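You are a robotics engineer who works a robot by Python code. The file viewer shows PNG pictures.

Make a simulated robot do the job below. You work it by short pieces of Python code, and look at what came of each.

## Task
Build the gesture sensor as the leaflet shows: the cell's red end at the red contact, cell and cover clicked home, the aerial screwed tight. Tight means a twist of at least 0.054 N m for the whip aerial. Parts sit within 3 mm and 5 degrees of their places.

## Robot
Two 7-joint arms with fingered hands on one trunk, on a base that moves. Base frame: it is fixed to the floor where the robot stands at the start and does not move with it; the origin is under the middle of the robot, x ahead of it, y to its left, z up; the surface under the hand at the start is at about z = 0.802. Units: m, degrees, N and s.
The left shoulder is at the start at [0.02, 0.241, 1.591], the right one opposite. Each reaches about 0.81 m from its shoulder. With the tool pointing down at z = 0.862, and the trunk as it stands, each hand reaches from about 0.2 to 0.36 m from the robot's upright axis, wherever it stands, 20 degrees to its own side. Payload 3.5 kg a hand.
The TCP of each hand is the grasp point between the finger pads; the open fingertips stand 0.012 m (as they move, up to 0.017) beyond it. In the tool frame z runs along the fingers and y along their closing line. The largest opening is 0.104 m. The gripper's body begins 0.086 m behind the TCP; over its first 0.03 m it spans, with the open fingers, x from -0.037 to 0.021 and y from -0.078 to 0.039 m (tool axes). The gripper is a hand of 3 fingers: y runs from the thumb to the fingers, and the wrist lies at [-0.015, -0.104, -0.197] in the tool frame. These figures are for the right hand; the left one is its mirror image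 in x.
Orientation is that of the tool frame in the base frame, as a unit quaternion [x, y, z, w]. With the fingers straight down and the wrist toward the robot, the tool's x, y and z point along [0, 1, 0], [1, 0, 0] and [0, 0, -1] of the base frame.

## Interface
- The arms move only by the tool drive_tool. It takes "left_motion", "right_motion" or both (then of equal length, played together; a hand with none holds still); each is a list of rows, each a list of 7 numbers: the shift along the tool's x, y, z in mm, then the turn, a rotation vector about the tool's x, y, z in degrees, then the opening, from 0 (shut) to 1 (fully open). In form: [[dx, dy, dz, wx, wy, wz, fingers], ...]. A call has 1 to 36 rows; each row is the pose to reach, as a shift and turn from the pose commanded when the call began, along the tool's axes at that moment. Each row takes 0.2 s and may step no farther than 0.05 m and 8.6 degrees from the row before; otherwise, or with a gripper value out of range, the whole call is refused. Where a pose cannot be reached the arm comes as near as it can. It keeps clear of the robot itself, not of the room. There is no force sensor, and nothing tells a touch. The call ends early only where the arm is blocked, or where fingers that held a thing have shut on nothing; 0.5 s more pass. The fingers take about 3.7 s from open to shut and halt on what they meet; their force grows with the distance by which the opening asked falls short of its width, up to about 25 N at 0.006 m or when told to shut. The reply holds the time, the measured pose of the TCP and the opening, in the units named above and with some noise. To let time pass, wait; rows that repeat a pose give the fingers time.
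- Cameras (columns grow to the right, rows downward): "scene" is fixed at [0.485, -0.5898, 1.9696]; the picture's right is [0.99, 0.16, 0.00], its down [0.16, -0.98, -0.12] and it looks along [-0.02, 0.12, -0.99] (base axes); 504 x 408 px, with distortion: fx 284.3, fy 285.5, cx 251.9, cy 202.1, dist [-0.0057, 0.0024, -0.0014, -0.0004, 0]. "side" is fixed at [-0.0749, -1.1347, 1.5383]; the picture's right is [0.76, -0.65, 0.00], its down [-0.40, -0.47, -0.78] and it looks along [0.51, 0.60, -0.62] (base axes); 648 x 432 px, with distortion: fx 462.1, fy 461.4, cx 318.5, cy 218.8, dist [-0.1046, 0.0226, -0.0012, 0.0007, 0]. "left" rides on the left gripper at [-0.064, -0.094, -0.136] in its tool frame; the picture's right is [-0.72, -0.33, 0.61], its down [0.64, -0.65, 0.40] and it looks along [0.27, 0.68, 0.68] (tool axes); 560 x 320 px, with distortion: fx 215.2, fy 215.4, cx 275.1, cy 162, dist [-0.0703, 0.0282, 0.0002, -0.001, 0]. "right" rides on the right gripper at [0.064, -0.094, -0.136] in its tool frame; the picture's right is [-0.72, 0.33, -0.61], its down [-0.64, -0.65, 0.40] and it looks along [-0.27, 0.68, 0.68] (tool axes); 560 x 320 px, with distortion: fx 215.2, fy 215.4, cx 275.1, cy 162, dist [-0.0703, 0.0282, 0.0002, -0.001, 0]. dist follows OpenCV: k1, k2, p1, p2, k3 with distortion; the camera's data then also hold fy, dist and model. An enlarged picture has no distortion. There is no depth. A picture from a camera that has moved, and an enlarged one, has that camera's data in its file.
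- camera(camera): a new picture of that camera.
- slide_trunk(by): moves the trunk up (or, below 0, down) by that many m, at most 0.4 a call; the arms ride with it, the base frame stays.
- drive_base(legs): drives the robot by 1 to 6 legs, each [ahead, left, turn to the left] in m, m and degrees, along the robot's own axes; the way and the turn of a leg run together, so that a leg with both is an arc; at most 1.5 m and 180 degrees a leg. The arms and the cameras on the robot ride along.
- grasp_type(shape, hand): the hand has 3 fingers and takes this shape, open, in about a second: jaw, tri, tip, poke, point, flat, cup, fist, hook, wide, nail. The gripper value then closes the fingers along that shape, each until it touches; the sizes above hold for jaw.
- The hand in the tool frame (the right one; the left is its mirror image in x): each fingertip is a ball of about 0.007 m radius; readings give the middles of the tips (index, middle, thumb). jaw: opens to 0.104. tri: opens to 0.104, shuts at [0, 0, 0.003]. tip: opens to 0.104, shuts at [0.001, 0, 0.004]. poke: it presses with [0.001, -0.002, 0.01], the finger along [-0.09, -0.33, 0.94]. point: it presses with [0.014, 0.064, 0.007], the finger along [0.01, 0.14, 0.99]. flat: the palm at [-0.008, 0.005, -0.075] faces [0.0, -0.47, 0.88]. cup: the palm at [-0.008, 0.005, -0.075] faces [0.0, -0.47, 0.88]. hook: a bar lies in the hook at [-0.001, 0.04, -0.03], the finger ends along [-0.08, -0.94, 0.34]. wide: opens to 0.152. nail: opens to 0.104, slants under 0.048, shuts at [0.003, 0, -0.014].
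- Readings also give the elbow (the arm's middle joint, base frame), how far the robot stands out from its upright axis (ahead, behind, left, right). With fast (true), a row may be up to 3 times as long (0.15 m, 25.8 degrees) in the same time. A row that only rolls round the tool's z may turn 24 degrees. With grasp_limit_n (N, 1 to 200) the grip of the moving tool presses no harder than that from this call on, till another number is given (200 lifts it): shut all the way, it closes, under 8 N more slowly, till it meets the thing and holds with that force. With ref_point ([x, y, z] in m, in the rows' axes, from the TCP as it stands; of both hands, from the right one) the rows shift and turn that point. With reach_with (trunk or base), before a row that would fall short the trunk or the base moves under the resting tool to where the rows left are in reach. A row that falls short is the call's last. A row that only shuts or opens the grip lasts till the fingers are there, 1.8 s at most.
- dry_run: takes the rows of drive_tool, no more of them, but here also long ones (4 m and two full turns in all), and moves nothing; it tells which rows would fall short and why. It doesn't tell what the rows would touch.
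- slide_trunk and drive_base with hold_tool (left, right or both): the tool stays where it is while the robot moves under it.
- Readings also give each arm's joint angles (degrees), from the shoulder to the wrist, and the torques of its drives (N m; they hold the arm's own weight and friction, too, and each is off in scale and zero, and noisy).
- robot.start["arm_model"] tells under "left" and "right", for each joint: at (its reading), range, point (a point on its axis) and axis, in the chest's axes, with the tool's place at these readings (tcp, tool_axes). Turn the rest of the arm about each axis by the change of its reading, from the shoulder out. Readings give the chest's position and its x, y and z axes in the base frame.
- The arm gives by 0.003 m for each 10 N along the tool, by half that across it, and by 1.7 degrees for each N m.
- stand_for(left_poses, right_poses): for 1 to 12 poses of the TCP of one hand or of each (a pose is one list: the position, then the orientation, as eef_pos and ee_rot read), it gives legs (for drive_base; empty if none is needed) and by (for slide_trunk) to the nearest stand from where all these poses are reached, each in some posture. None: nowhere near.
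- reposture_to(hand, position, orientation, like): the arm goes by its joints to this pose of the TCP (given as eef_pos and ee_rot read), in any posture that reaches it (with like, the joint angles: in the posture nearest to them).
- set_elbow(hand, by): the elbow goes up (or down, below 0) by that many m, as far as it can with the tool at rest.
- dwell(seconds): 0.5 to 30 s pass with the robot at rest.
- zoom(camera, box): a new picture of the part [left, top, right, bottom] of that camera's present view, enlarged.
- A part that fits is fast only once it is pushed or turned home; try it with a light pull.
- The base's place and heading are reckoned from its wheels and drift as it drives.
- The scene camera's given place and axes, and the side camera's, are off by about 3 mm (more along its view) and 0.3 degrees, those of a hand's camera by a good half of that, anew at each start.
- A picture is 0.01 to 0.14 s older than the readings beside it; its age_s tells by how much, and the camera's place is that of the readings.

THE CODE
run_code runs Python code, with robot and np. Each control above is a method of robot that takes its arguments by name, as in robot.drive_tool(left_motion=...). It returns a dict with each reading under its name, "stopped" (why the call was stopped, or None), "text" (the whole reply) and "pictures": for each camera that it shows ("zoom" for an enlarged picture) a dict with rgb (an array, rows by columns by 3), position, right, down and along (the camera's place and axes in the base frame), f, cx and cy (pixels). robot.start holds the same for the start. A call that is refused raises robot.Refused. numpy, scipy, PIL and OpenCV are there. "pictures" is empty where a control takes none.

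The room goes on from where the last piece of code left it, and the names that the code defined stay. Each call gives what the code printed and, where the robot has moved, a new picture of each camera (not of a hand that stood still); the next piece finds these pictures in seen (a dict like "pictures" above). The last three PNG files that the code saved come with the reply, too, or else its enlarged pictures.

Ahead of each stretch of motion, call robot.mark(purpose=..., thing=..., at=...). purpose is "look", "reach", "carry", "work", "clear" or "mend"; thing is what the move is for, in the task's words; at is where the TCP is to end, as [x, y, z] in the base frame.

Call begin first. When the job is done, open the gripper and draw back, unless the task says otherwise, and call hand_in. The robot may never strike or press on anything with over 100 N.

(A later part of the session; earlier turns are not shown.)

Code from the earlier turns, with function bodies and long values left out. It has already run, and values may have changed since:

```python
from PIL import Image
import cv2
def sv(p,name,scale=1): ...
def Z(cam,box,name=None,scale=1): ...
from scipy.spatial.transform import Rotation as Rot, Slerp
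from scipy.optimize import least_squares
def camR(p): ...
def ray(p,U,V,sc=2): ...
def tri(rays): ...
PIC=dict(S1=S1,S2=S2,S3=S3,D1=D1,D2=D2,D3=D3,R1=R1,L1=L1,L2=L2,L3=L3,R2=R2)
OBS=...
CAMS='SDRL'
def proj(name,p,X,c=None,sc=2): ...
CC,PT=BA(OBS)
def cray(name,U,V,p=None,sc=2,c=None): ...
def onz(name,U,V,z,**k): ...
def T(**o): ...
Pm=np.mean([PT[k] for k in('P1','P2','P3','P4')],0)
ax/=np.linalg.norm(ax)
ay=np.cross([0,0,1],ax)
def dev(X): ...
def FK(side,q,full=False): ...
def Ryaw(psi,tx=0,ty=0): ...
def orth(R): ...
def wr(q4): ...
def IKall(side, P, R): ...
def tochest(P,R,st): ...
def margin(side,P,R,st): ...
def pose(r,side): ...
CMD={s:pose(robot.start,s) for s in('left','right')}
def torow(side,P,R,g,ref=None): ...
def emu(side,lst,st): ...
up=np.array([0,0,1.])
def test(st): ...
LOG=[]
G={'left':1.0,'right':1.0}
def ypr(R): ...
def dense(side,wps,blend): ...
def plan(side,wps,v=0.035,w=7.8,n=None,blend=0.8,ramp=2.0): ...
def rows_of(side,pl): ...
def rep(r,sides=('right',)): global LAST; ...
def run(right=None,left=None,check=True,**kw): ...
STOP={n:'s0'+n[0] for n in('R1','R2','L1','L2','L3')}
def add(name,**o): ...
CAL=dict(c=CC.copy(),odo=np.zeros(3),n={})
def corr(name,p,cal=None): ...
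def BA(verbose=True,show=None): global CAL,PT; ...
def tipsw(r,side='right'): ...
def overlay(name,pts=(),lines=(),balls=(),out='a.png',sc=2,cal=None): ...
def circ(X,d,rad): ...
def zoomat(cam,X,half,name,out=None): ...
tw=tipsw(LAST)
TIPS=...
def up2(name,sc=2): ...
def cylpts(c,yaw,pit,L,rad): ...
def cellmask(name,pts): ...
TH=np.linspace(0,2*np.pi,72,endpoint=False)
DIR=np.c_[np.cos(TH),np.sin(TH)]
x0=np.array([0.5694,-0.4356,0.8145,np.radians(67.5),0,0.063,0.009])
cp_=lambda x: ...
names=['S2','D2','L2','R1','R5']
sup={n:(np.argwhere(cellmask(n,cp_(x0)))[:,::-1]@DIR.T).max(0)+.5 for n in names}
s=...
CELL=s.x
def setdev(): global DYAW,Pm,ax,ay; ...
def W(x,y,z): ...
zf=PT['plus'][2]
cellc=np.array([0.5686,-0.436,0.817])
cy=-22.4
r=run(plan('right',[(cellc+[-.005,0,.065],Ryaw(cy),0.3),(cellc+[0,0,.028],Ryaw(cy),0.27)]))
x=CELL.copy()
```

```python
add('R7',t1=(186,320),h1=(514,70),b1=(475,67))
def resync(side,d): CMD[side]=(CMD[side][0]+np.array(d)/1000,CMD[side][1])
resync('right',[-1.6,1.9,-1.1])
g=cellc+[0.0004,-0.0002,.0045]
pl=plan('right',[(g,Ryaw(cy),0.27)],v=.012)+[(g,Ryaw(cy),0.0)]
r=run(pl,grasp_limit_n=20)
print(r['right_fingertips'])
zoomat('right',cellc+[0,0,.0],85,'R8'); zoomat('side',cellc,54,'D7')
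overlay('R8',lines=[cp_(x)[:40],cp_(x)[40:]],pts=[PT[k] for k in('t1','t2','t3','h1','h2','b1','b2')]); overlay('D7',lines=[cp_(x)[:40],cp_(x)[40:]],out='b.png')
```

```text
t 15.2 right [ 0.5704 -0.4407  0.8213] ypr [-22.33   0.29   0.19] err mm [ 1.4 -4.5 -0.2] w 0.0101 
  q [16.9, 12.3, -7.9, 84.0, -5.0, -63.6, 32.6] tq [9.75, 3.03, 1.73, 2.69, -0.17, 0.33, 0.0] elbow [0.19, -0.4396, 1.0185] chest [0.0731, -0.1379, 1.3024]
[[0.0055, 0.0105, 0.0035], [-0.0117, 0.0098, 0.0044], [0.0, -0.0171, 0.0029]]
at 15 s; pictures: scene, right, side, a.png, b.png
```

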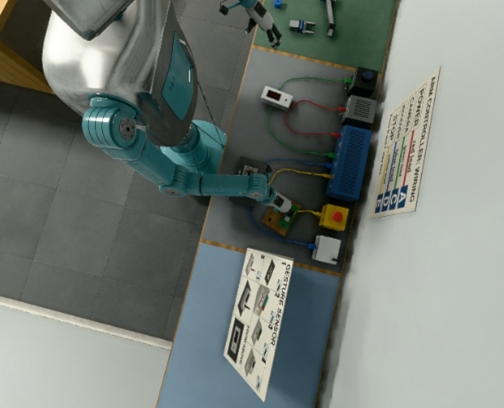

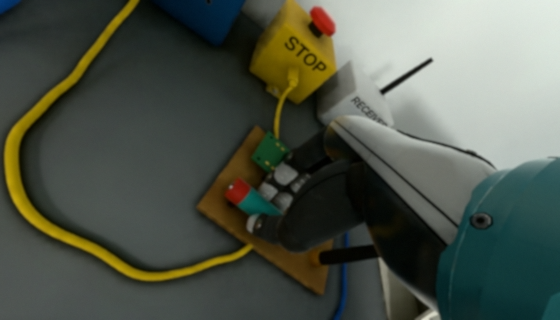

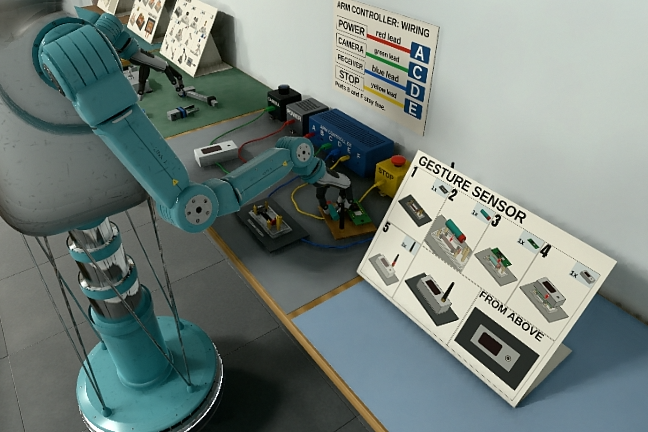

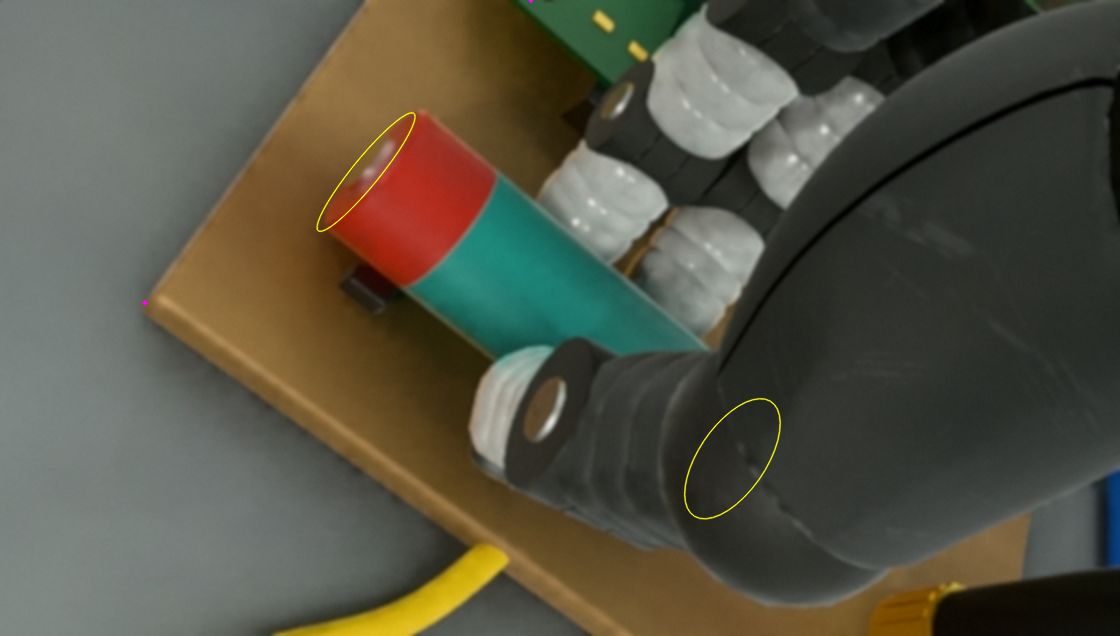

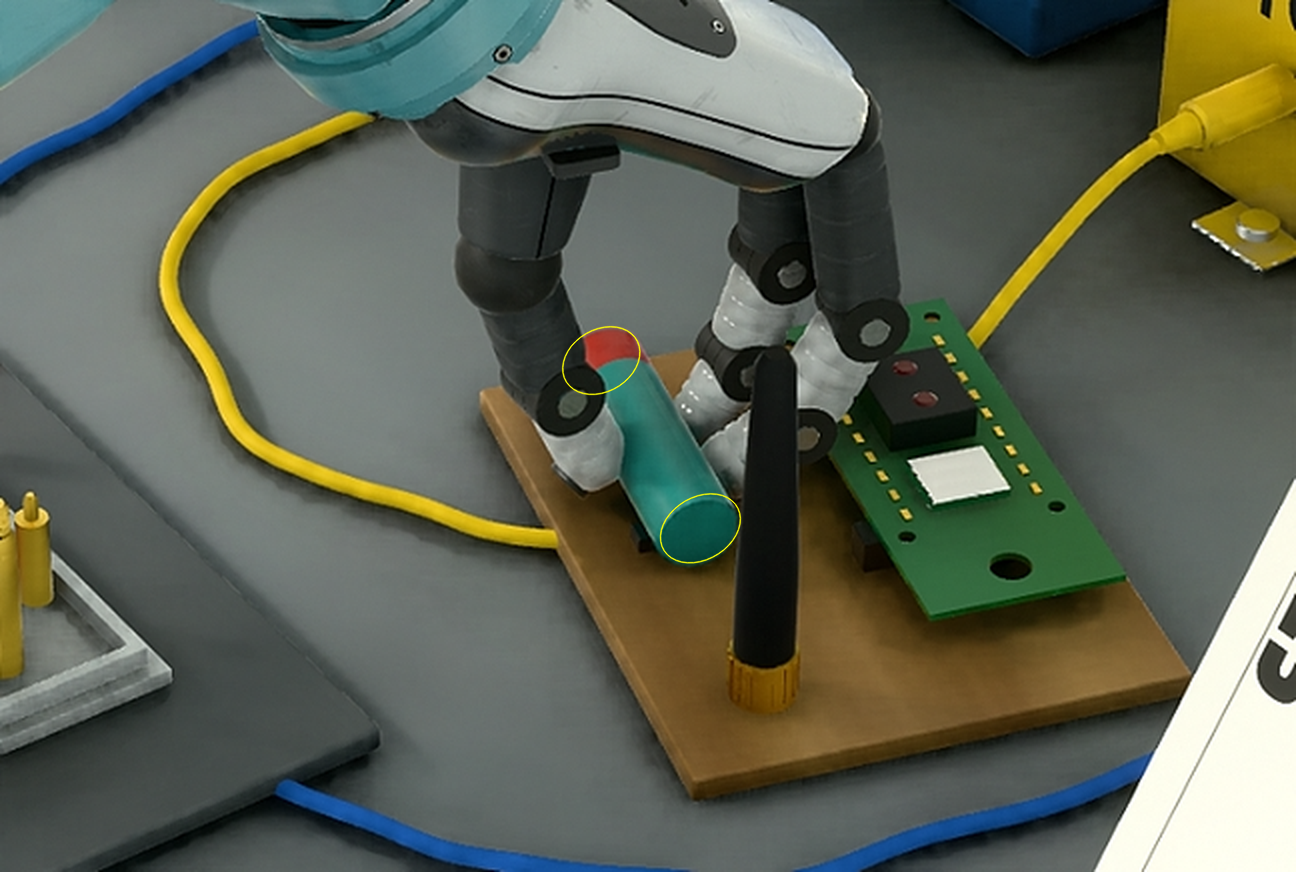

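```python
def fkw(r,side='right'):
    P,R=FK(side,r[side+'_joint angles']); C=np.array(r['chest axes']).T; return np.array(r['chest position'])+C@P,C@R
for r in [robot.start]+LOG:
    print(r['time_s'],((fkw(r)[0]-r['right_eef_pos'])*1000).round(1),r['robot x, y, heading'],r['chest position'],r['chest axes'])
print(LAST['text'])
for n,r in(('R7',LOG[-2]),('R8',LOG[-1]),('R4',LOG[-3]),('R3',LOG[-4]),('R1',robot.start)):
    P,R=pose(r,'right'); print(n,R.T@(PIC[n]['position']-P),(R.T@camR(PIC[n]))[:,2])
print(robot.dry_run(right_motion=[[0,0,0,0,0,0,0]])['text'],tipsw(LAST))
```

```text
0.0 [-0.2  1.2 -1. ] [-0.0, 0.0016, 0.2] [-0.0, 0.0003, 1.5902] [[1.0, 0.0, -0.0012], [0.0, 1.0, 0.0], [0.0012, 0.0, 1.0]]
5.7 [ 1.7  0.6 -0.4] [0.0507, -0.1367, -0.0] [0.0512, -0.1392, 1.5896] [[1.0, 0.0041, -0.0011], [-0.0041, 1.0, 0.0002], [0.0011, -0.0002, 1.0]]
10.5 [0.3 1.3 0.4] [0.0508, -0.1367, -0.0] [0.0733, -0.1379, 1.3024] [[0.998, 0.0041, -0.0637], [-0.0041, 1.0, 0.0], [0.0637, 0.0003, 0.998]]
12.5 [ 0.9 -1.   0.3] [0.0508, -0.1367, -0.0] [0.0731, -0.1379, 1.3024] [[0.998, 0.0041, -0.0635], [-0.0041, 1.0, 0.0], [0.0635, 0.0003, 0.998]]
15.2 [0.2 3.1 0.8] [0.0508, -0.1367, -0.0] [0.0731, -0.1379, 1.3024] [[0.998, 0.0041, -0.0635], [-0.0041, 1.0, 0.0], [0.0635, 0.0003, 0.998]]
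time_s: 15.2
left_eef_pos: [0.4007, 0.1377, 0.9986]
left_ee_rot: [0.819, 0.573, 0.003, 0.001]
left_width: 0.1033
left_shape: jaw
left_fingertips: [[-0.0062, 0.0583, 0.0032], [0.0104, 0.0591, 0.0036], [0.0003, -0.0592, 0.0027]]
left_joint angles: [49.5, 84.2, -70.9, 140.1, 39.4, -50.3, 50.4]
left_joint torques: [5.73, 5.93, 4.59, 2.0, -0.28, 0.45, 0.15]
left_elbow: [0.1404, 0.3997, 1.2708]
right_eef_pos: [0.5704, -0.4407, 0.8213]
right_ee_rot: [0.831, 0.557, 0.0, -0.003]
right_width: 0.0101
right_shape: jaw
right_fingertips: [[0.0055, 0.0105, 0.0035], [-0.0117, 0.0098, 0.0044], [0.0, -0.0171, 0.0029]]
right_joint angles: [16.9, 12.3, -7.9, 84.0, -5.0, -63.6, 32.6]
right_joint torques: [9.75, 3.03, 1.73, 2.69, -0.17, 0.33, 0.0]
right_elbow: [0.19, -0.4396, 1.0185]
right joints allow a turn about the tool's z of: [90.0, -100.0]
trunk travel left (down, up): [-0.394, 0.36]
robot x, y, heading: [0.0508, -0.1367, -0.0]
stands out: [0.564, 0.24, 0.603, 0.358]
chest position: [0.0731, -0.1379, 1.3024]
chest axes: [[0.998, 0.0041, -0.0635], [-0.0041, 1.0, 0.0], [0.0635, 0.0003, 0.998]]
R7 [ 0.0644 -0.0937 -0.1358] [-0.2691  0.685   0.677 ]
R8 [ 0.0667 -0.0955 -0.1369] [-0.2687  0.6855  0.6766]
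R4 [ 0.0662 -0.0954 -0.1365] [-0.2685  0.6838  0.6785]
R3 [ 0.065  -0.0941 -0.1366] [-0.2686  0.6838  0.6785]
R1 [ 0.065  -0.095  -0.1352] [-0.269   0.6833  0.6788]
every row is in reach
right fingertips at the last pose, as now bent (base frame): [[0.582, -0.437, 0.818], [0.575, -0.452, 0.818], [0.555, -0.431, 0.819]] [[ 0.5822 -0.4396  0.8178]
 [ 0.575  -0.4552  0.8168]
 [ 0.5546 -0.4342  0.8185]]
at 15 s; pictures: scene, side
```

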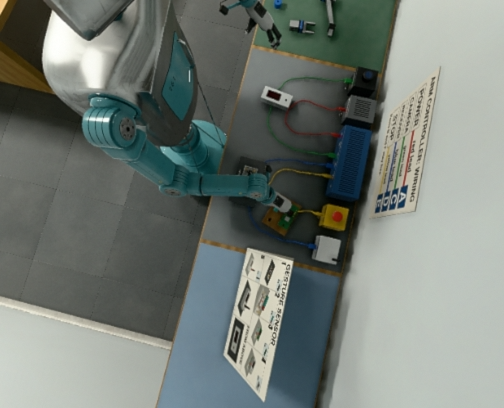

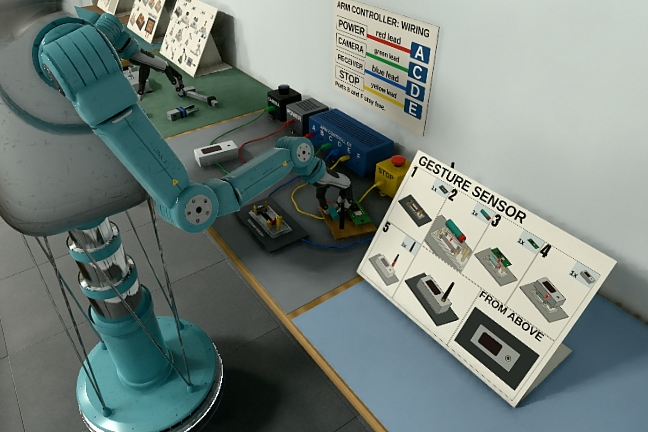

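```python
prs=(('R7',LOG[-2]),('R8',LOG[-1]),('R4',LOG[-3]),('R3',LOG[-4]),('R1',robot.start))
RC={'right':Rot.from_matrix([pose(r,'right')[1].T@camR(PIC[n]) for n,r in prs]+[orth(fkw(r)[1]).T@camR(PIC[n]) for n,r in prs]).mean().as_matrix()}
OC={'right':np.array([0.0644,-0.0943,-0.136]),'left':np.array([-0.0644,-0.0943,-0.136])}
M=np.diag([-1,1,1.]); RC['left']=M@RC['right']@M
def frompic(p,side='right'):
    R=camR(p)@RC[side].T; return np.array(p['position'])-R@OC[side],R
def now(side='right'): return frompic(robot.camera(camera=side)['pictures'][side],side)
for n,r in prs: print(n,frompic(PIC[n])[0],((frompic(PIC[n])[0]-fkw(r)[0])*1000).round(1))
import re,json
def cmdpose(side='right',N=24):
    rng=np.random.default_rng(0); A=[];B=[]; tips=np.array(LAST[side+'_fingertips'])
    for i in range(N):
        d=rng.uniform(-40,40,3)
        t=robot.dry_run(**{side+'_motion':[[*d.tolist(),0,0,0,G[side]]]})['text']
        if not t.startswith('every'): continue
        B.append(np.array(json.loads(t.split('(base frame): ')[1].split('\n')[0])).mean(0)); A.append(tips.mean(0)+d/1000)
    A=np.array(A);B=np.array(B); R=Rot.align_vectors(B-B.mean(0),A-A.mean(0))[0].as_matrix()
    return B.mean(0)-R@A.mean(0),R
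P,R=cmdpose(); print('cmd',P,ypr(R),'mine',CMD['right'][0],ypr(CMD['right'][1]),'now',now()[0],ypr(now()[1]))
```

```text
R7 [ 0.5674 -0.4345  0.8438] [-0.1  0.6 -0.4]
R8 [ 0.5705 -0.4382  0.8224] [-0.1 -0.6  0.3]
R4 [ 0.4504 -0.4199  0.9614] [-1.   0.7 -0. ]
R3 [ 0.4511 -0.4212  0.9603] [-1.4  0.   0.9]
R1 [ 0.2783 -0.3884  1.0671] [-0.6 -0.7  0.2]
cmd [ 0.5704 -0.4376  0.8219] [-22.4532  -0.0354  -0.0201] mine [ 0.569  -0.4362  0.8215] [-22.4   0.    0. ] now [ 0.5705 -0.4382  0.8224] [-22.3368   0.1428   0.1964]
at 15 s; pictures: scene, side
```

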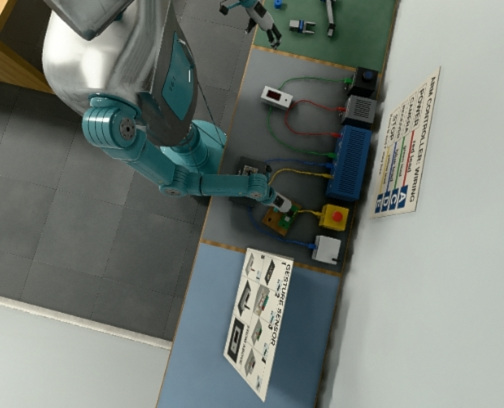

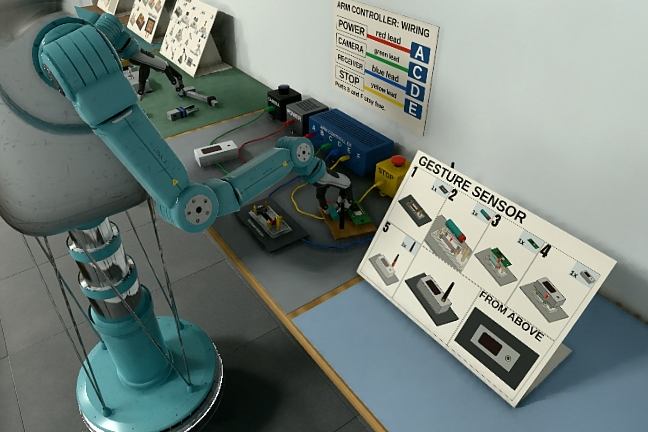

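```python
CMD['right']=(P,R)
def tipsw(r,pic,side='right'):
    P,R=frompic(pic,side); return P+np.array(r[side+'_fingertips'])@R.T
tw=tipsw(LOG[1],PIC['R6']); tw2=tipsw(LOG[2],PIC['R7'])
TIPS=[('R6',tw[0],np.array((586,121)),6),('R6',tw[1],np.array((663,191)),6),('D5',tw[0],np.array((807,399)),5),('D5',tw[1],np.array((846,440)),5),
('R7',tw2[0],np.array((621,186)),6),('R7',tw2[1],np.array((699,245)),6),('D6',tw2[0],np.array((712,322)),5),('D6',tw2[1],np.array((748,372)),5)]
add('R8',t1=(150,296))
BA(show=['P1','P2','P3','P4','stud','t1','h1','v2b']); setdev()
def rep(r,sides=('right',)):
    global LAST
    LAST=r; LOG.append(r)
    if r['stopped']: print('STOPPED',r['stopped']); print(r['text'])
    for s in sides:
        P,R=now(s); print('t',r['time_s'],s,P,'ypr',ypr(R).round(2),'err cam',((P-CMD[s][0])*1000).round(1),'fk',((fkw(r,s)[0]-CMD[s][0])*1000).round(1),'rd',((pose(r,s)[0]-CMD[s][0])*1000).round(1),'w',r[s+'_width'],'\n  q',r[s+'_joint angles'],'tq',r[s+'_joint torques'],'elbow',r[s+'_elbow'],'chest',r['chest position'],'\n  tips',r[s+'_fingertips'])
    return r
py=DYAW-90+360
tgt=W(-4,0,848)-Ryaw(py)@np.array([.0015,-.002,0])
robot.mark(purpose='carry',thing='cell',at=[*tgt[:2].round(4).tolist(),0.826])
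p0=CMD['right'][0]
wps=[(p0+[0,0,.03],Ryaw(cy),0)]
for t,zz in((.15,.875),(.5,.89),(.85,.885),(1,.875)):
    wps.append((np.r_[(p0*(1-t)+tgt*t)[:2],zz],Ryaw(cy+(py-cy)*t),0))
wps.append((tgt,Ryaw(py),0))
pl=plan('right',wps,v=.016,w=8.2,blend=.6); print(len(pl))
r=run(pl)
zoomat('right',W(0,0,825),110,'R9','a.png'); zoomat('side',W(0,0,830),54,'D8','b.png'); zoomat('scene',W(0,0,830),42,'S5','c.png')
```

```text
[[-1.96 -4.18 -4.54  0.02 -0.07  0.31]
 [-2.3   0.14 -2.72  0.1   0.07 -0.06]
 [ 0.3  -1.22 -1.13  0.11 -0.01 -0.08]
 [ 1.31 -0.37  0.87  0.03 -0.18 -0.02]] odo [0.6484 2.2987] -0.17413906169841903
{'a': [-0.21, 0.54, 0.05, 0.15, 0.03, -0.03], 'b': [0.42, -0.52, 0.08, -0.07, -0.01, -0.03], 'r3': [-0.01, -0.27, -0.08, -0.01, 0.02, 0.05], 'r4': [-0.29, 0.33, -0.19, 0.0, 0.0, 0.0], 's0L': [0.01, -0.06, -0.05, 0.04, -0.05, 0.02], 's0R': [0.08, 0.01, 0.18, -0.04, -0.04, 0.03]}
P1 [ 0.4133 -0.3129  0.8408] [0.6 0.7 0.8] {}
P2 [ 0.4469 -0.3167  0.8408] [0.6 0.6 0.8] {}
P3 [ 0.4054 -0.3844  0.8406] [0.6 0.6 0.7] {}
P4 [ 0.4392 -0.388   0.8407] [0.6 0.6 0.7] {}
stud [ 0.4202 -0.4017  0.8556] [0.6 0.6 0.7] {}
m4 [ 0.4697 -0.4626  0.8091] [0.6 0.6 0.7] {'R1': [-2.4, 2.7], 'L2': [-3.5, -2.0]}
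t1 [ 0.5622 -0.387   0.8062] [0.6 0.5 0.8] {'R1': [3.1, -3.1]}
h1 [ 0.6143 -0.4279  0.817 ] [0.7 0.6 0.9] {}
v2b [ 0.4253 -0.0008  0.8025] [1.2 1.3 1.3] {}
tip R6 [-1.9 -0.2]
tip R6 [-2.1  2.2]
tip D5 [-6.1 -2.3]
tip D5 [-6.3 -0.8]
tip R7 [ 1.7 -4.3]
tip R7 [ 2.2 -0.7]
tip D6 [5.1 2.5]
tip D6 [2.7 0.5]
dev [ 0.4262 -0.3505  0.8407] -96.17614396347004
30
t 21.6 right [ 0.4247 -0.3444  0.8475] ypr [173.93  -0.03   0.03] err cam [-0.1  0.4 -0.5] fk [ 0.3 -0.4 -0.5] rd [-0.6 -1.6 -1.4] w 0.009 
  q [54.0, 28.5, -72.7, 70.8, 85.0, -101.7, -133.3] tq [12.95, 1.63, 5.93, 1.13, 0.26, -0.56, 0.07] elbow [0.314, -0.4973, 1.1244] chest [0.0731, -0.1382, 1.2996] 
  tips [[0.0055, 0.0105, 0.0035], [-0.0117, 0.0098, 0.0044], [-0.0016, -0.0181, 0.0038]]
at 22 s; pictures: scene, right, side, a.png, b.png, c.png
```

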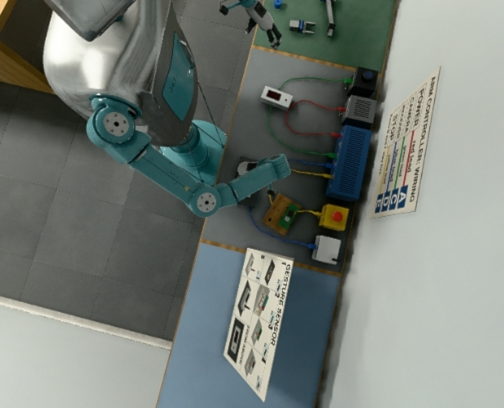

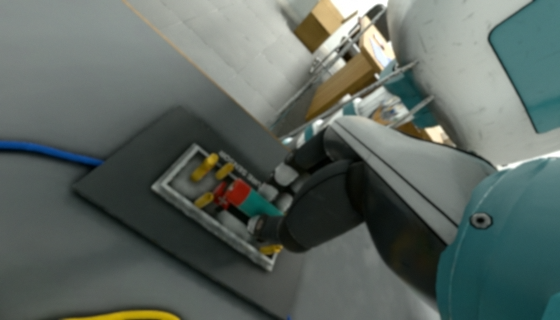

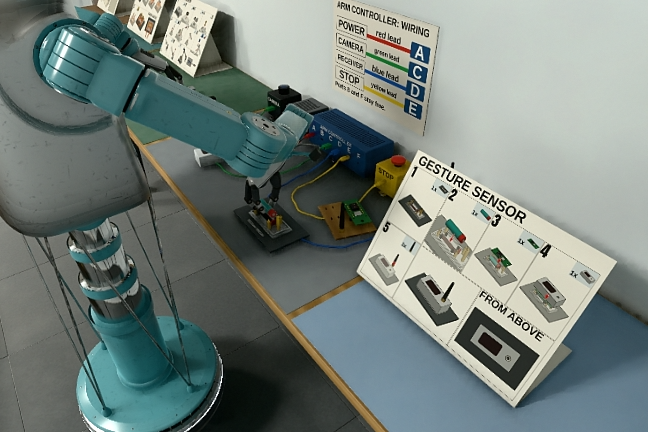

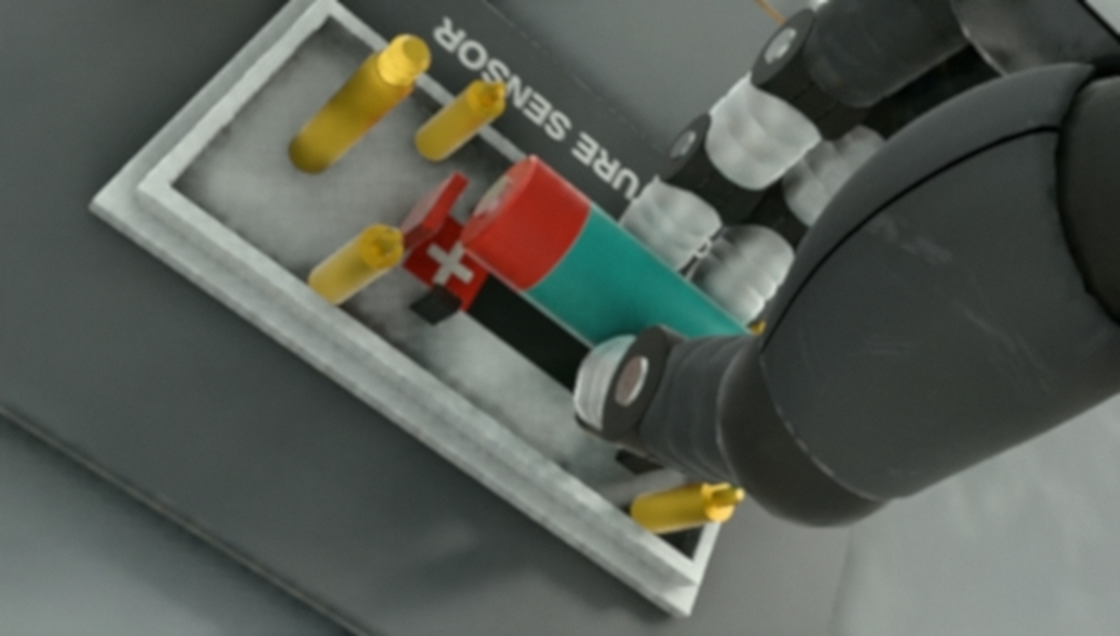

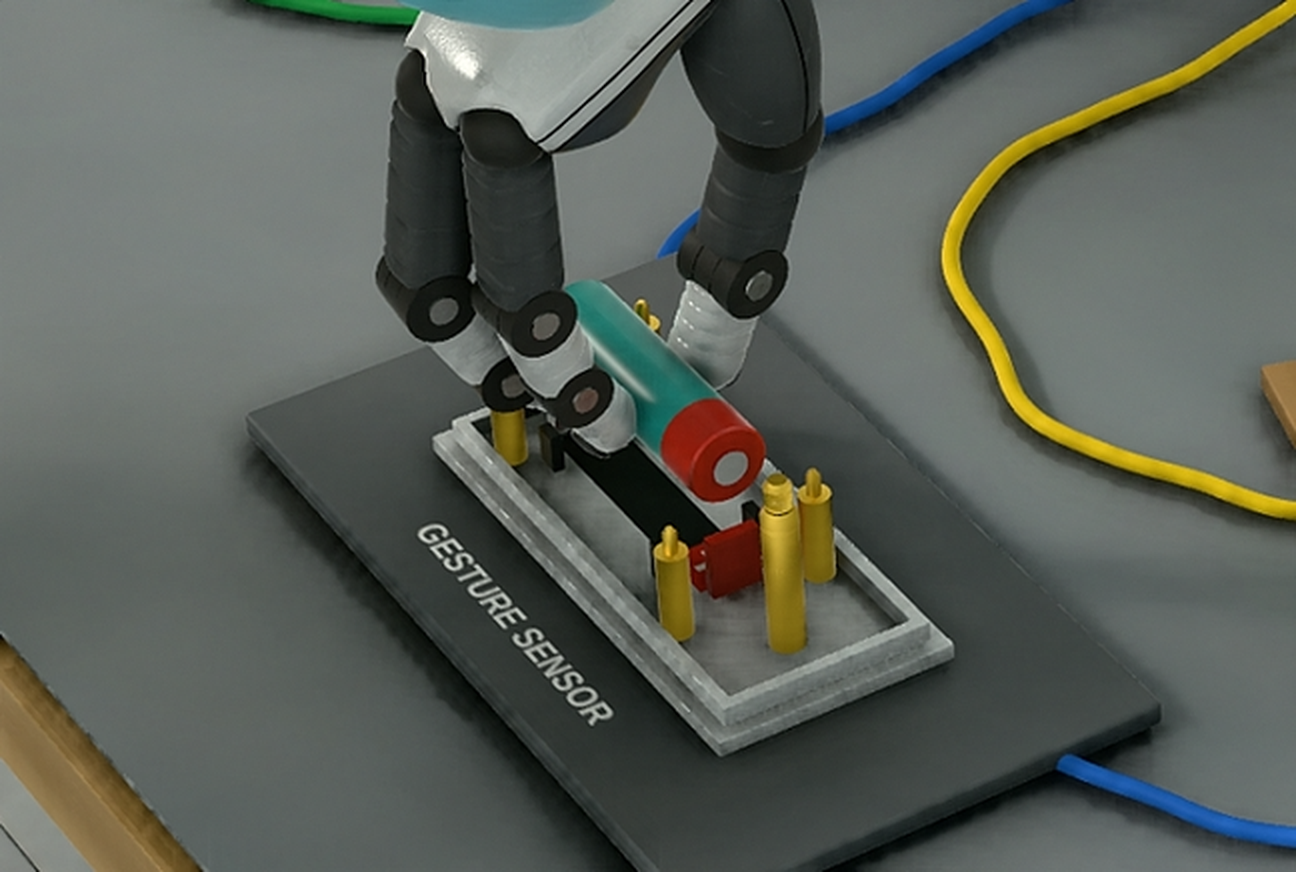

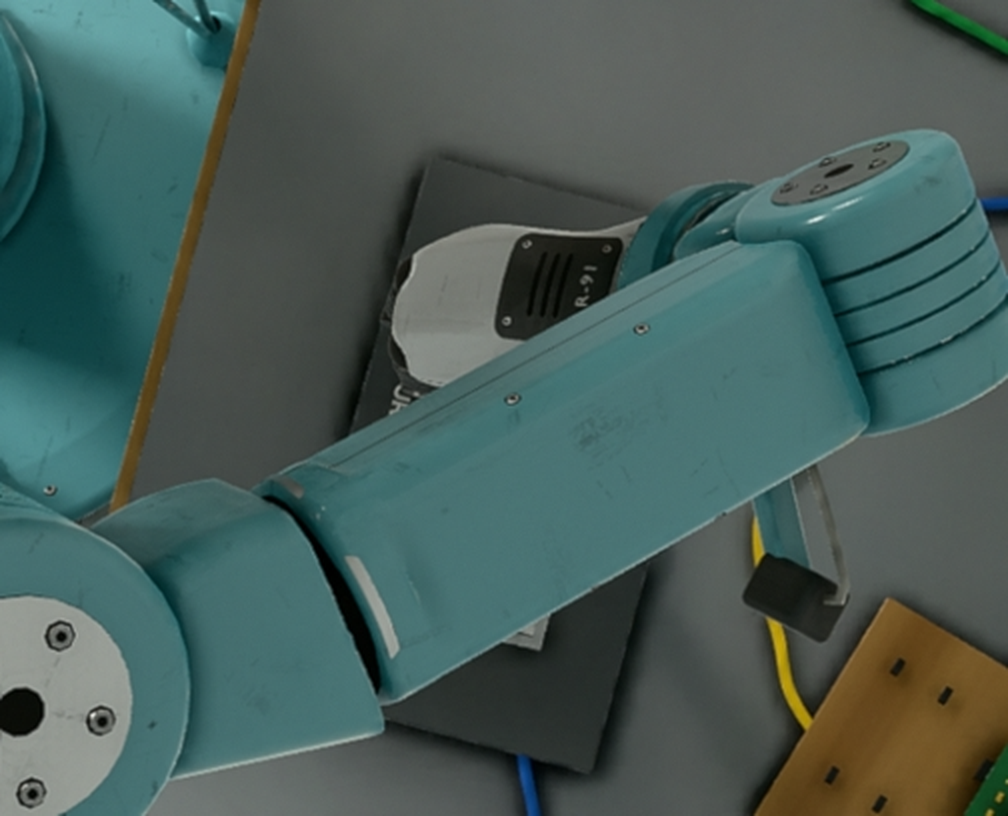

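```python
add('R9',stud=(408,56),P3=(499,89),P4=(388,241),P2=(742,494),c4=(89,205),c2=(688,617),plus=(450,264))
add('D8',stud=(776,481),P3=(670,527),P4=(813,469),P2=(642,299),c1=(432,437),c3=(722,744),c4=(954,645))
TIPS=[(a,b,c,d*2) for a,b,c,d in TIPS]
BA(show=['P1','P2','P3','P4','stud','t1','h1','v2b','plus']); setdev()
from scipy.ndimage import map_coordinates
def snap(name,pts,nrm,half=7):
    im=cv2.GaussianBlur(up2(name).astype(np.float32),(0,0),1.0); out=[]; nrm=np.array(nrm,float); nrm/=np.linalg.norm(nrm); tg=np.array([-nrm[1],nrm[0]])
    for p in pts:
        s=np.arange(-half,half+.1,.25); pr=0
        for k in range(-3,4):
            xy=np.array(p)+np.outer(s,nrm)+k*tg; pr=pr+np.stack([map_coordinates(im[...,c],[xy[:,1],xy[:,0]],order=1) for c in range(3)],1)
        gr=np.linalg.norm(np.gradient(pr,axis=0),axis=1); w=np.maximum(gr-.6*gr.max(),0); out.append(np.array(p)+nrm*(w@s)/w.sum())
    return out
def axis_of(x): return np.array([np.cos(x[3])*np.cos(x[4]),np.sin(x[3])*np.cos(x[4]),np.sin(x[4])])
def fitcell(sil,rims,x0):
    def f(x):
        d=axis_of(x); r=[]
        for n,uv in sil:
            o,e=cray(n,*uv); m=np.cross(e,d); r.append(abs((x[:3]-o)@m)/np.linalg.norm(m)-x[6])
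        for n,uv,sgn in rims:
            c=x[:3]+d*(sgn*x[5]/2 if sgn else x[5]/2-x[7]); o,e=cray(n,*uv)
            a=np.cross(d,up); a/=np.linalg.norm(a); b=np.cross(d,a); t=np.linspace(0,2*np.pi,720); C=c+x[6]*(np.outer(np.cos(t),a)+np.outer(np.sin(t),b))
            X=o+e*((c-o)@d)/(e@d); r.append(np.linalg.norm(np.cross(C-o,e),axis=1).min()*np.sign(np.linalg.norm(X-c)-x[6]))
        return np.r_[np.array(r)*1000/.2,(x[6]-.009)/.0003,(x[5]-.063)/.001,(x[7]-.0125)/.002]
    s=least_squares(f,x0,loss='soft_l1',x_scale=[1e-3]*3+[.02,.02,1e-3,1e-3,1e-3],diff_step=1e-5); print('res',s.fun.round(1)); return s.x
sil=[('R9',p) for p in snap('R9',[(550,168),(575,190),(605,213),(680,274),(735,320)],(-.63,.78))+snap('R9',[(495,272),(545,308),(580,338)],(-.63,.78),5)]
sil+=[('D8',p) for p in snap('D8',[(612,293),(630,311),(685,366),(735,414)],(.7,-.7),5)+snap('D8',[(645,448),(675,479)],(.7,-.7),5)]
rims=[('D8',snap('D8',[p],n,5)[0],s) for p,n,s in [((766,452),(1,0),1),((715,502),(0,1),1),((750,486),(.7,.7),1),((586,280),(0,1),-1),((570,285),(.5,.8),-1),((703,400),(0,1),0),((661,447),(1,0),0),((676,415),(.7,.7),0)]]
rims+=[('R9',snap('R9',[p],n,5)[0],s) for p,n,s in [((490,189),(.75,.65),1),((510,168),(.65,.75),1),((584,220),(1,.4),0),((568,248),(.8,.6),0),((545,276),(.7,.7),0)]]
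x=fitcell(sil,rims,np.r_[W(-4,0,843),np.radians(DYAW),0,.063,.009,.0125])
def cellrep(x):
    P,R=now(); print('cell dev',dev(x[:3]).round(2),'yaw',np.degrees(x[3])-DYAW,'pitch',np.degrees(x[4]),'L,r',x[5:]*1000,'in tool',(R.T@(x[:3]-P)*1000).round(2))
cellrep(x); XC=x
print('nub',dev(T(R9=(492,198),D8=(732,466))[0]),T(R9=(492,198),D8=(732,466))[1])
def box(x0,x1,y0,y1,z): return [W(x0,y0,z),W(x1,y0,z),W(x1,y1,z),W(x0,y1,z),W(x0,y0,z)]
zf=PT['plus'][2]*1000
ls=[cp_(x[:7])[:40],cp_(x[:7])[40:],box(29,32,-6,6,zf+15.5),box(-40,-37,-6,6,zf+15.5),box(-36,28,-6.5,6.5,zf),box(29,32,-6,6,zf)]
overlay('R9',lines=ls); overlay('D8',lines=ls,out='b.png'); overlay('R4',lines=ls[2:],out='c.png')
```

```text
[[-1.45 -4.   -5.05  0.05 -0.12  0.31]
 [-1.62  1.5  -3.12  0.16  0.    0.02]
 [ 0.56 -1.14 -1.54  0.08 -0.09 -0.05]
 [ 1.39 -0.5   0.3   0.01 -0.21  0.03]] odo [0.6681 1.6727] -0.12378268071168991
{'a': [-0.12, 0.47, -0.01, 0.12, 0.02, 0.0], 'b': [0.53, -0.62, 0.0, -0.09, -0.02, 0.01], 'r3': [-0.05, -0.24, -0.15, -0.01, 0.02, 0.06], 'r4': [-0.36, 0.38, -0.22, 0.0, 0.0, 0.0], 'r5': [0.04, -0.03, 0.21, -0.05, -0.04, -0.07], 's0L': [-0.0, -0.07, -0.04, 0.06, -0.04, 0.02], 's0R': [0.08, 0.04, 0.22, -0.03, -0.05, 0.03]}
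P1 [ 0.4128 -0.3128  0.841 ] [0.4 0.4 1. ] {}
P2 [ 0.4463 -0.3166  0.8415] [0.3 0.3 0.9] {}
P3 [ 0.405  -0.3843  0.8407] [0.3 0.3 0.9] {}
P4 [ 0.439  -0.388   0.8405] [0.3 0.3 0.9] {}
stud [ 0.42   -0.4018  0.8553] [0.3 0.3 0.9] {}
m4 [ 0.4694 -0.4626  0.8089] [0.4 0.4 1. ] {'R1': [-2.4, 2.8], 'L2': [-3.3, -1.9]}
plus [ 0.424  -0.3709  0.8141] [0.3 0.3 1. ] {}
t1 [ 0.5619 -0.3869  0.8061] [0.4 0.3 1. ] {'R1': [3.1, -3.1]}
h1 [ 0.614  -0.4277  0.8169] [0.6 0.5 1.1] {}
v2b [ 0.4245 -0.0009  0.8035] [1.  1.1 1.4] {}
tip R6 [-1.6 -1.6]
tip R6 [-1.8  0.6]
tip D5 [-5.9 -3.3]
tip D5 [-6.2 -1.9]
tip R7 [ 2.1 -5.8]
tip R7 [ 2.5 -2.4]
tip D6 [6.4 1.6]
tip D6 [ 3.9 -0.5]
dev [ 0.4258 -0.3504  0.8409] -96.06250139983744
res [-0.3  0.1  0.4  1.  -1.6  0.5 -0.4 -0.2  0.4  0.6 -0.4  0.6  3.6  4.   0.1 -2.5 -1.2 -0.3  0.4 -0.7 -2.7 -1.7  0.8  0.5  0.1  0.8  1.   1.3  0.4 -0.4]
cell dev [ -5.44   1.8  842.11] yaw -0.4022455466048598 pitch 0.6715336161839794 L,r [63.4148  9.3976 11.7572] in tool [ 0.45 -3.55  5.4 ]
nub [ 27.2218   2.3076 842.69  ] [0.3, 0.3]
at 22 s; pictures: a.png, b.png, c.png
```

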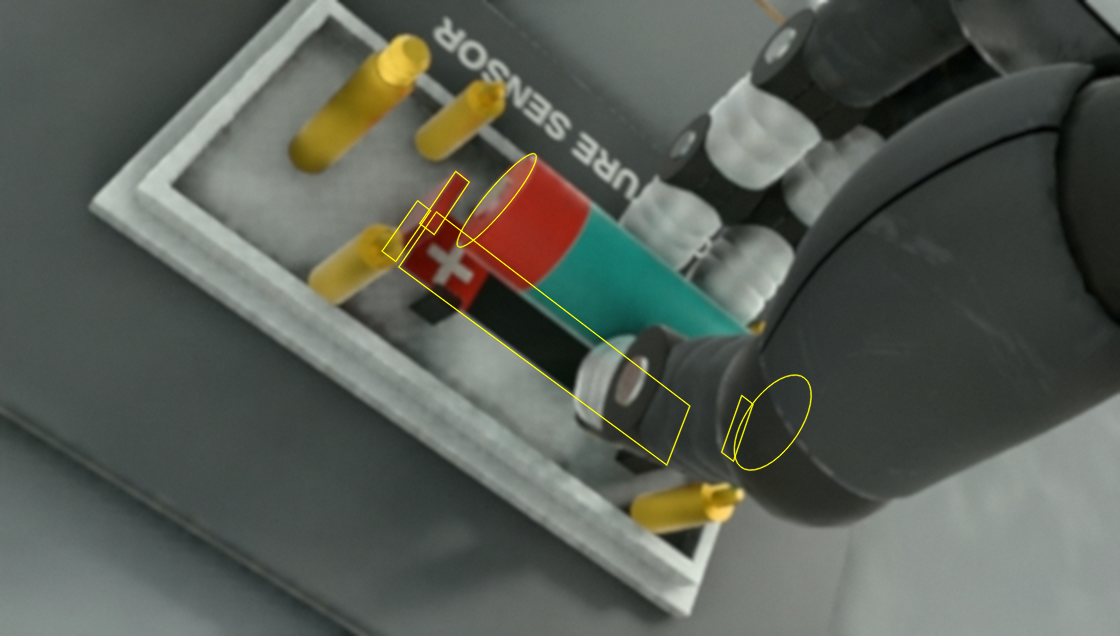

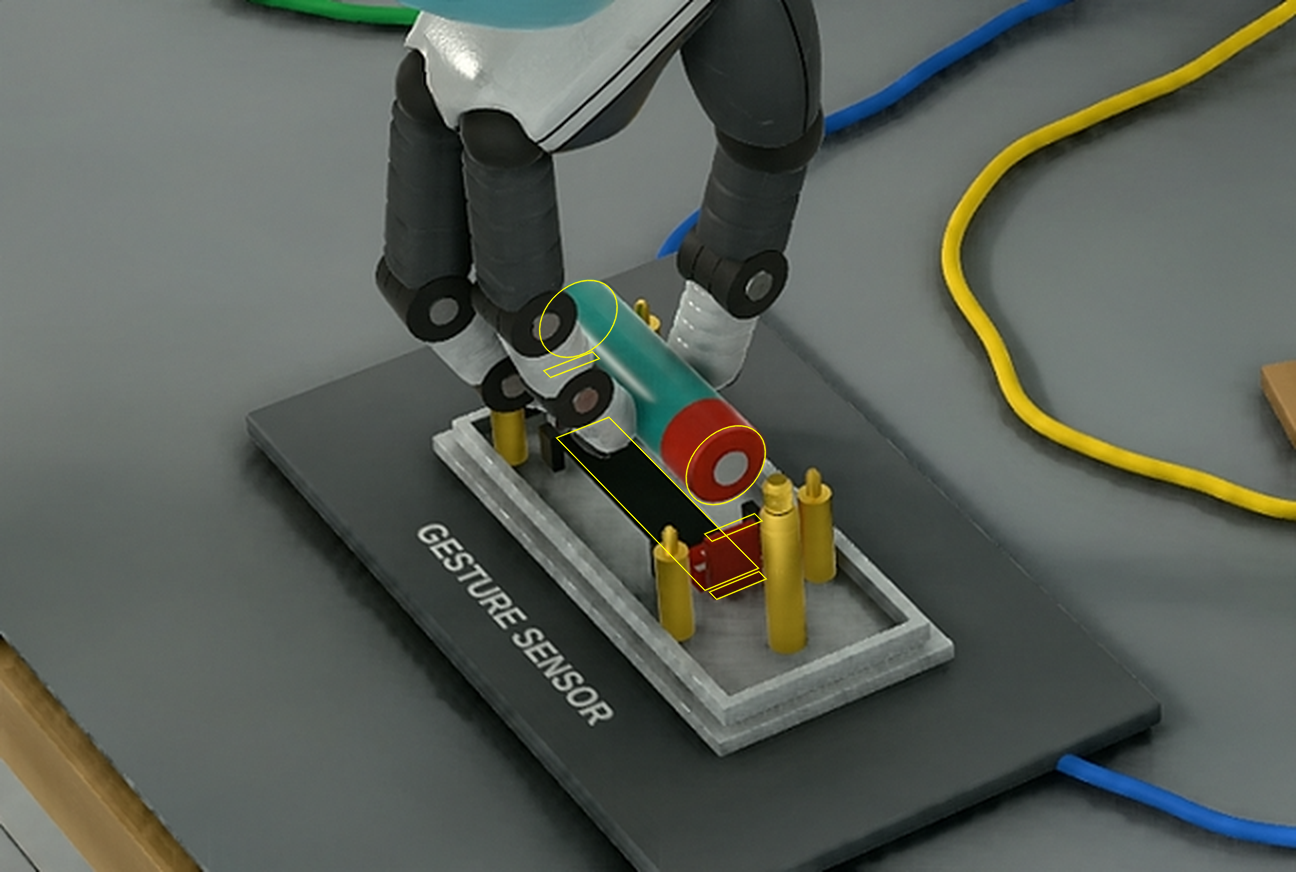

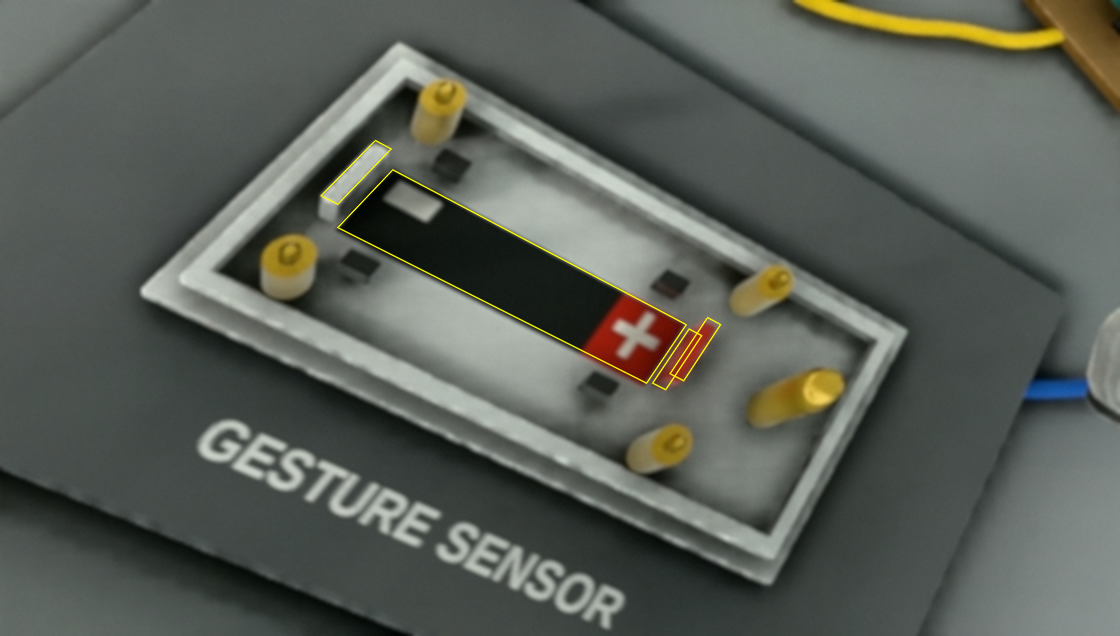

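```python
P0,R0=now(); d=(ax*1.1-ay*1.9)/1000
Pc=CMD['right'][0]+d; Rc=Ryaw(py+0.3)
atz=lambda z: np.r_[Pc[:2],z]
pl=[(atz(z),Rc,0) for z in(.846,.842,.838,.834,.831,.8285)]
r=run(pl)
zoomat('right',W(0,0,825),110,'R10','a.png'); zoomat('side',W(0,0,830),54,'D9','b.png')
xh=np.r_[W(-4.3,0,822.3),np.radians(DYAW),0,.0634,.0092]
for n,o in(('R10','a'),('D9','b')): overlay(n,lines=[cp_(xh)[:40],cp_(xh)[40:]],pts=[PT[k] for k in('P1','P2','P3','P4','stud','c1','c2','c3','c4')],out=o+'.png')
```

```text
t 23.0 right [ 0.4236 -0.345   0.83  ] ypr [173.91  -0.05  -0.02] err cam [0.8 0.7 1.5] fk [ 0.9 -1.1  1.8] rd [ 0.7 -0.6  1.5] w 0.0094 
  q [52.8, 27.2, -73.2, 67.5, 83.8, -100.0, -135.4] tq [11.96, -0.38, 5.47, 0.89, 0.16, 1.04, -0.16] elbow [0.3138, -0.4925, 1.1193] chest [0.0734, -0.1394, 1.3004] 
  tips [[0.0055, 0.0105, 0.0035], [-0.0117, 0.0098, 0.0044], [-0.0016, -0.0181, 0.0038]]
at 23 s; pictures: scene, right, side, a.png, b.png
```

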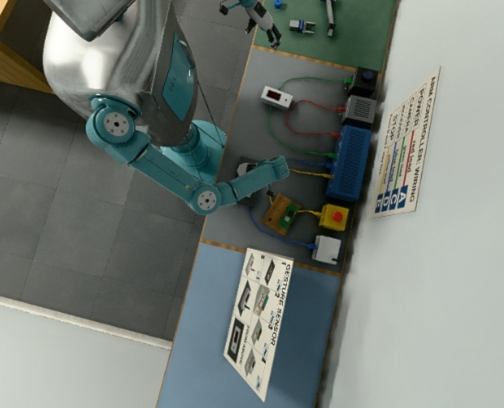

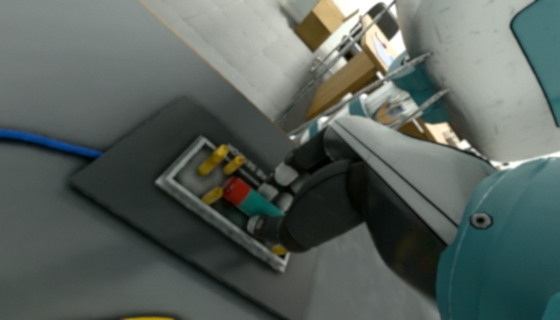

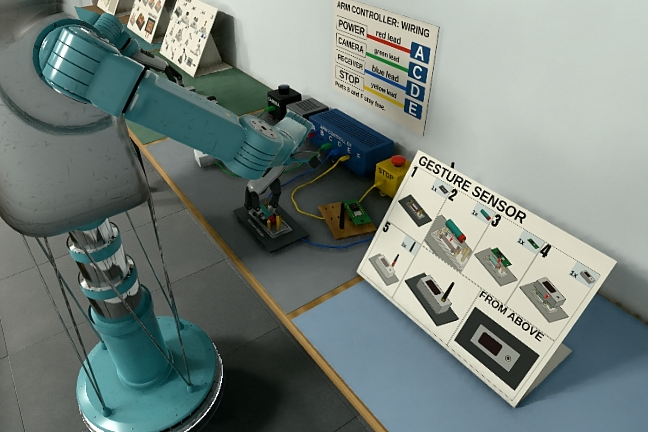

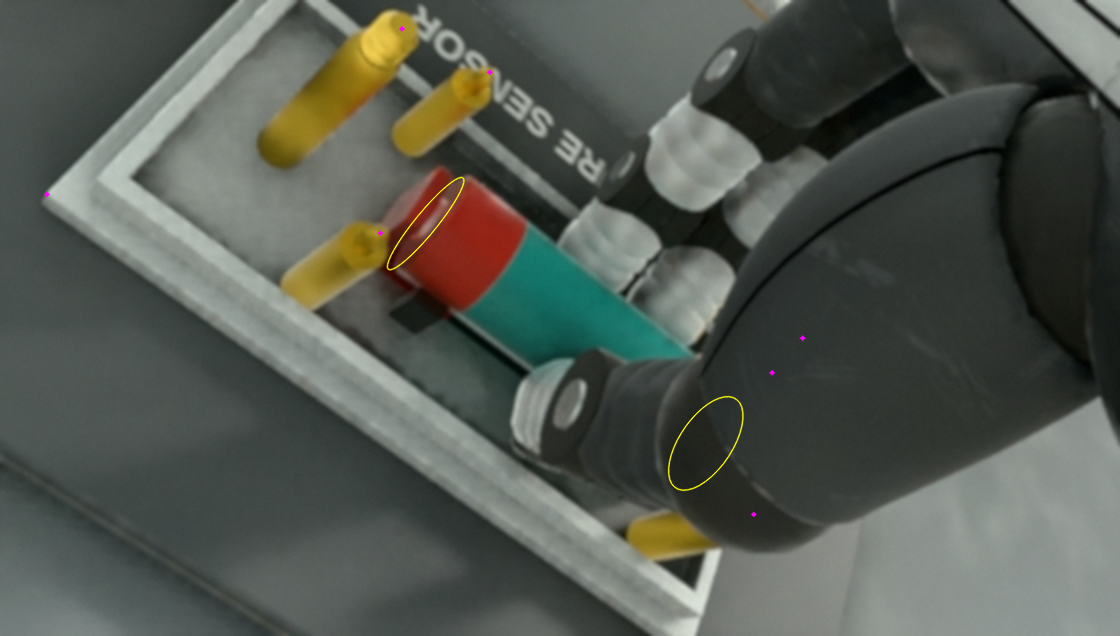

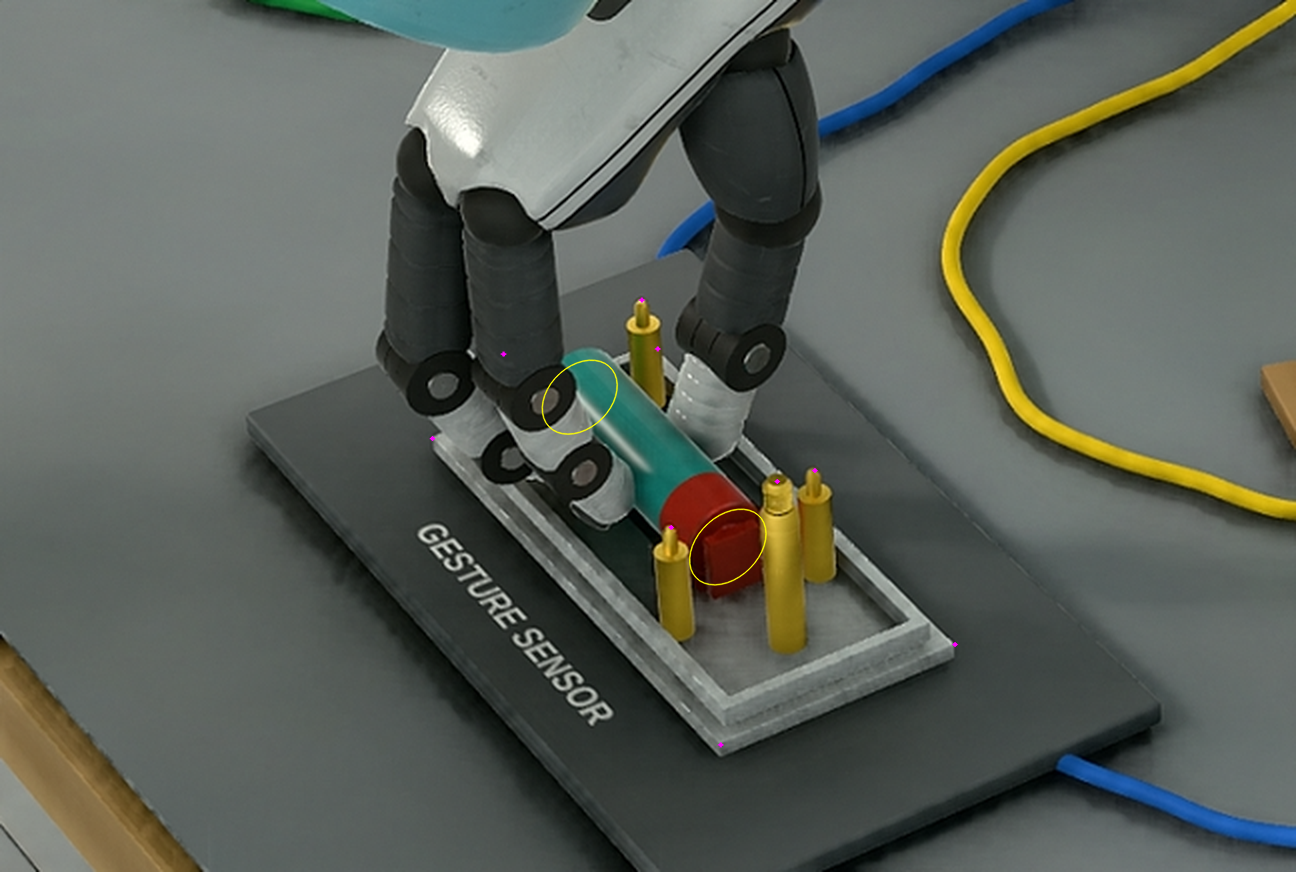

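```python
robot.mark(purpose='work',thing='cell',at=atz(.8275).round(4).tolist())
r=run([(atz(z),Rc,0) for z in(.8265,.8245,.823)])
def lookcell(a,b):
    zoomat('right',W(0,0,825),110,a); zoomat('side',W(0,0,830),54,b)
    for n,o in((a,'a'),(b,'b')): overlay(n,lines=[cp_(xh)[:40],cp_(xh)[40:]],pts=[PT[k] for k in('P1','P2','P3','P4','stud','c1','c2','c3','c4')],out=o+'.png')
lookcell('R11','D10')
```

```text
t 23.9 right [ 0.423  -0.3456  0.8267] ypr [173.94   0.07  -0.01] err cam [0.2 0.1 3.7] fk [ 0.4 -1.8  4.5] rd [-0.4 -0.3  4.5] w 0.0095 
  q [52.6, 27.1, -73.3, 67.0, 83.6, -99.7, -135.9] tq [9.4, 0.87, 3.33, 0.08, -0.45, 1.23, -0.15] elbow [0.3102, -0.4919, 1.1175] chest [0.0731, -0.139, 1.3005] 
  tips [[0.0055, 0.0105, 0.0035], [-0.0117, 0.0098, 0.0044], [-0.0016, -0.0181, 0.0038]]
at 24 s; pictures: scene, side, a.png, b.png
```

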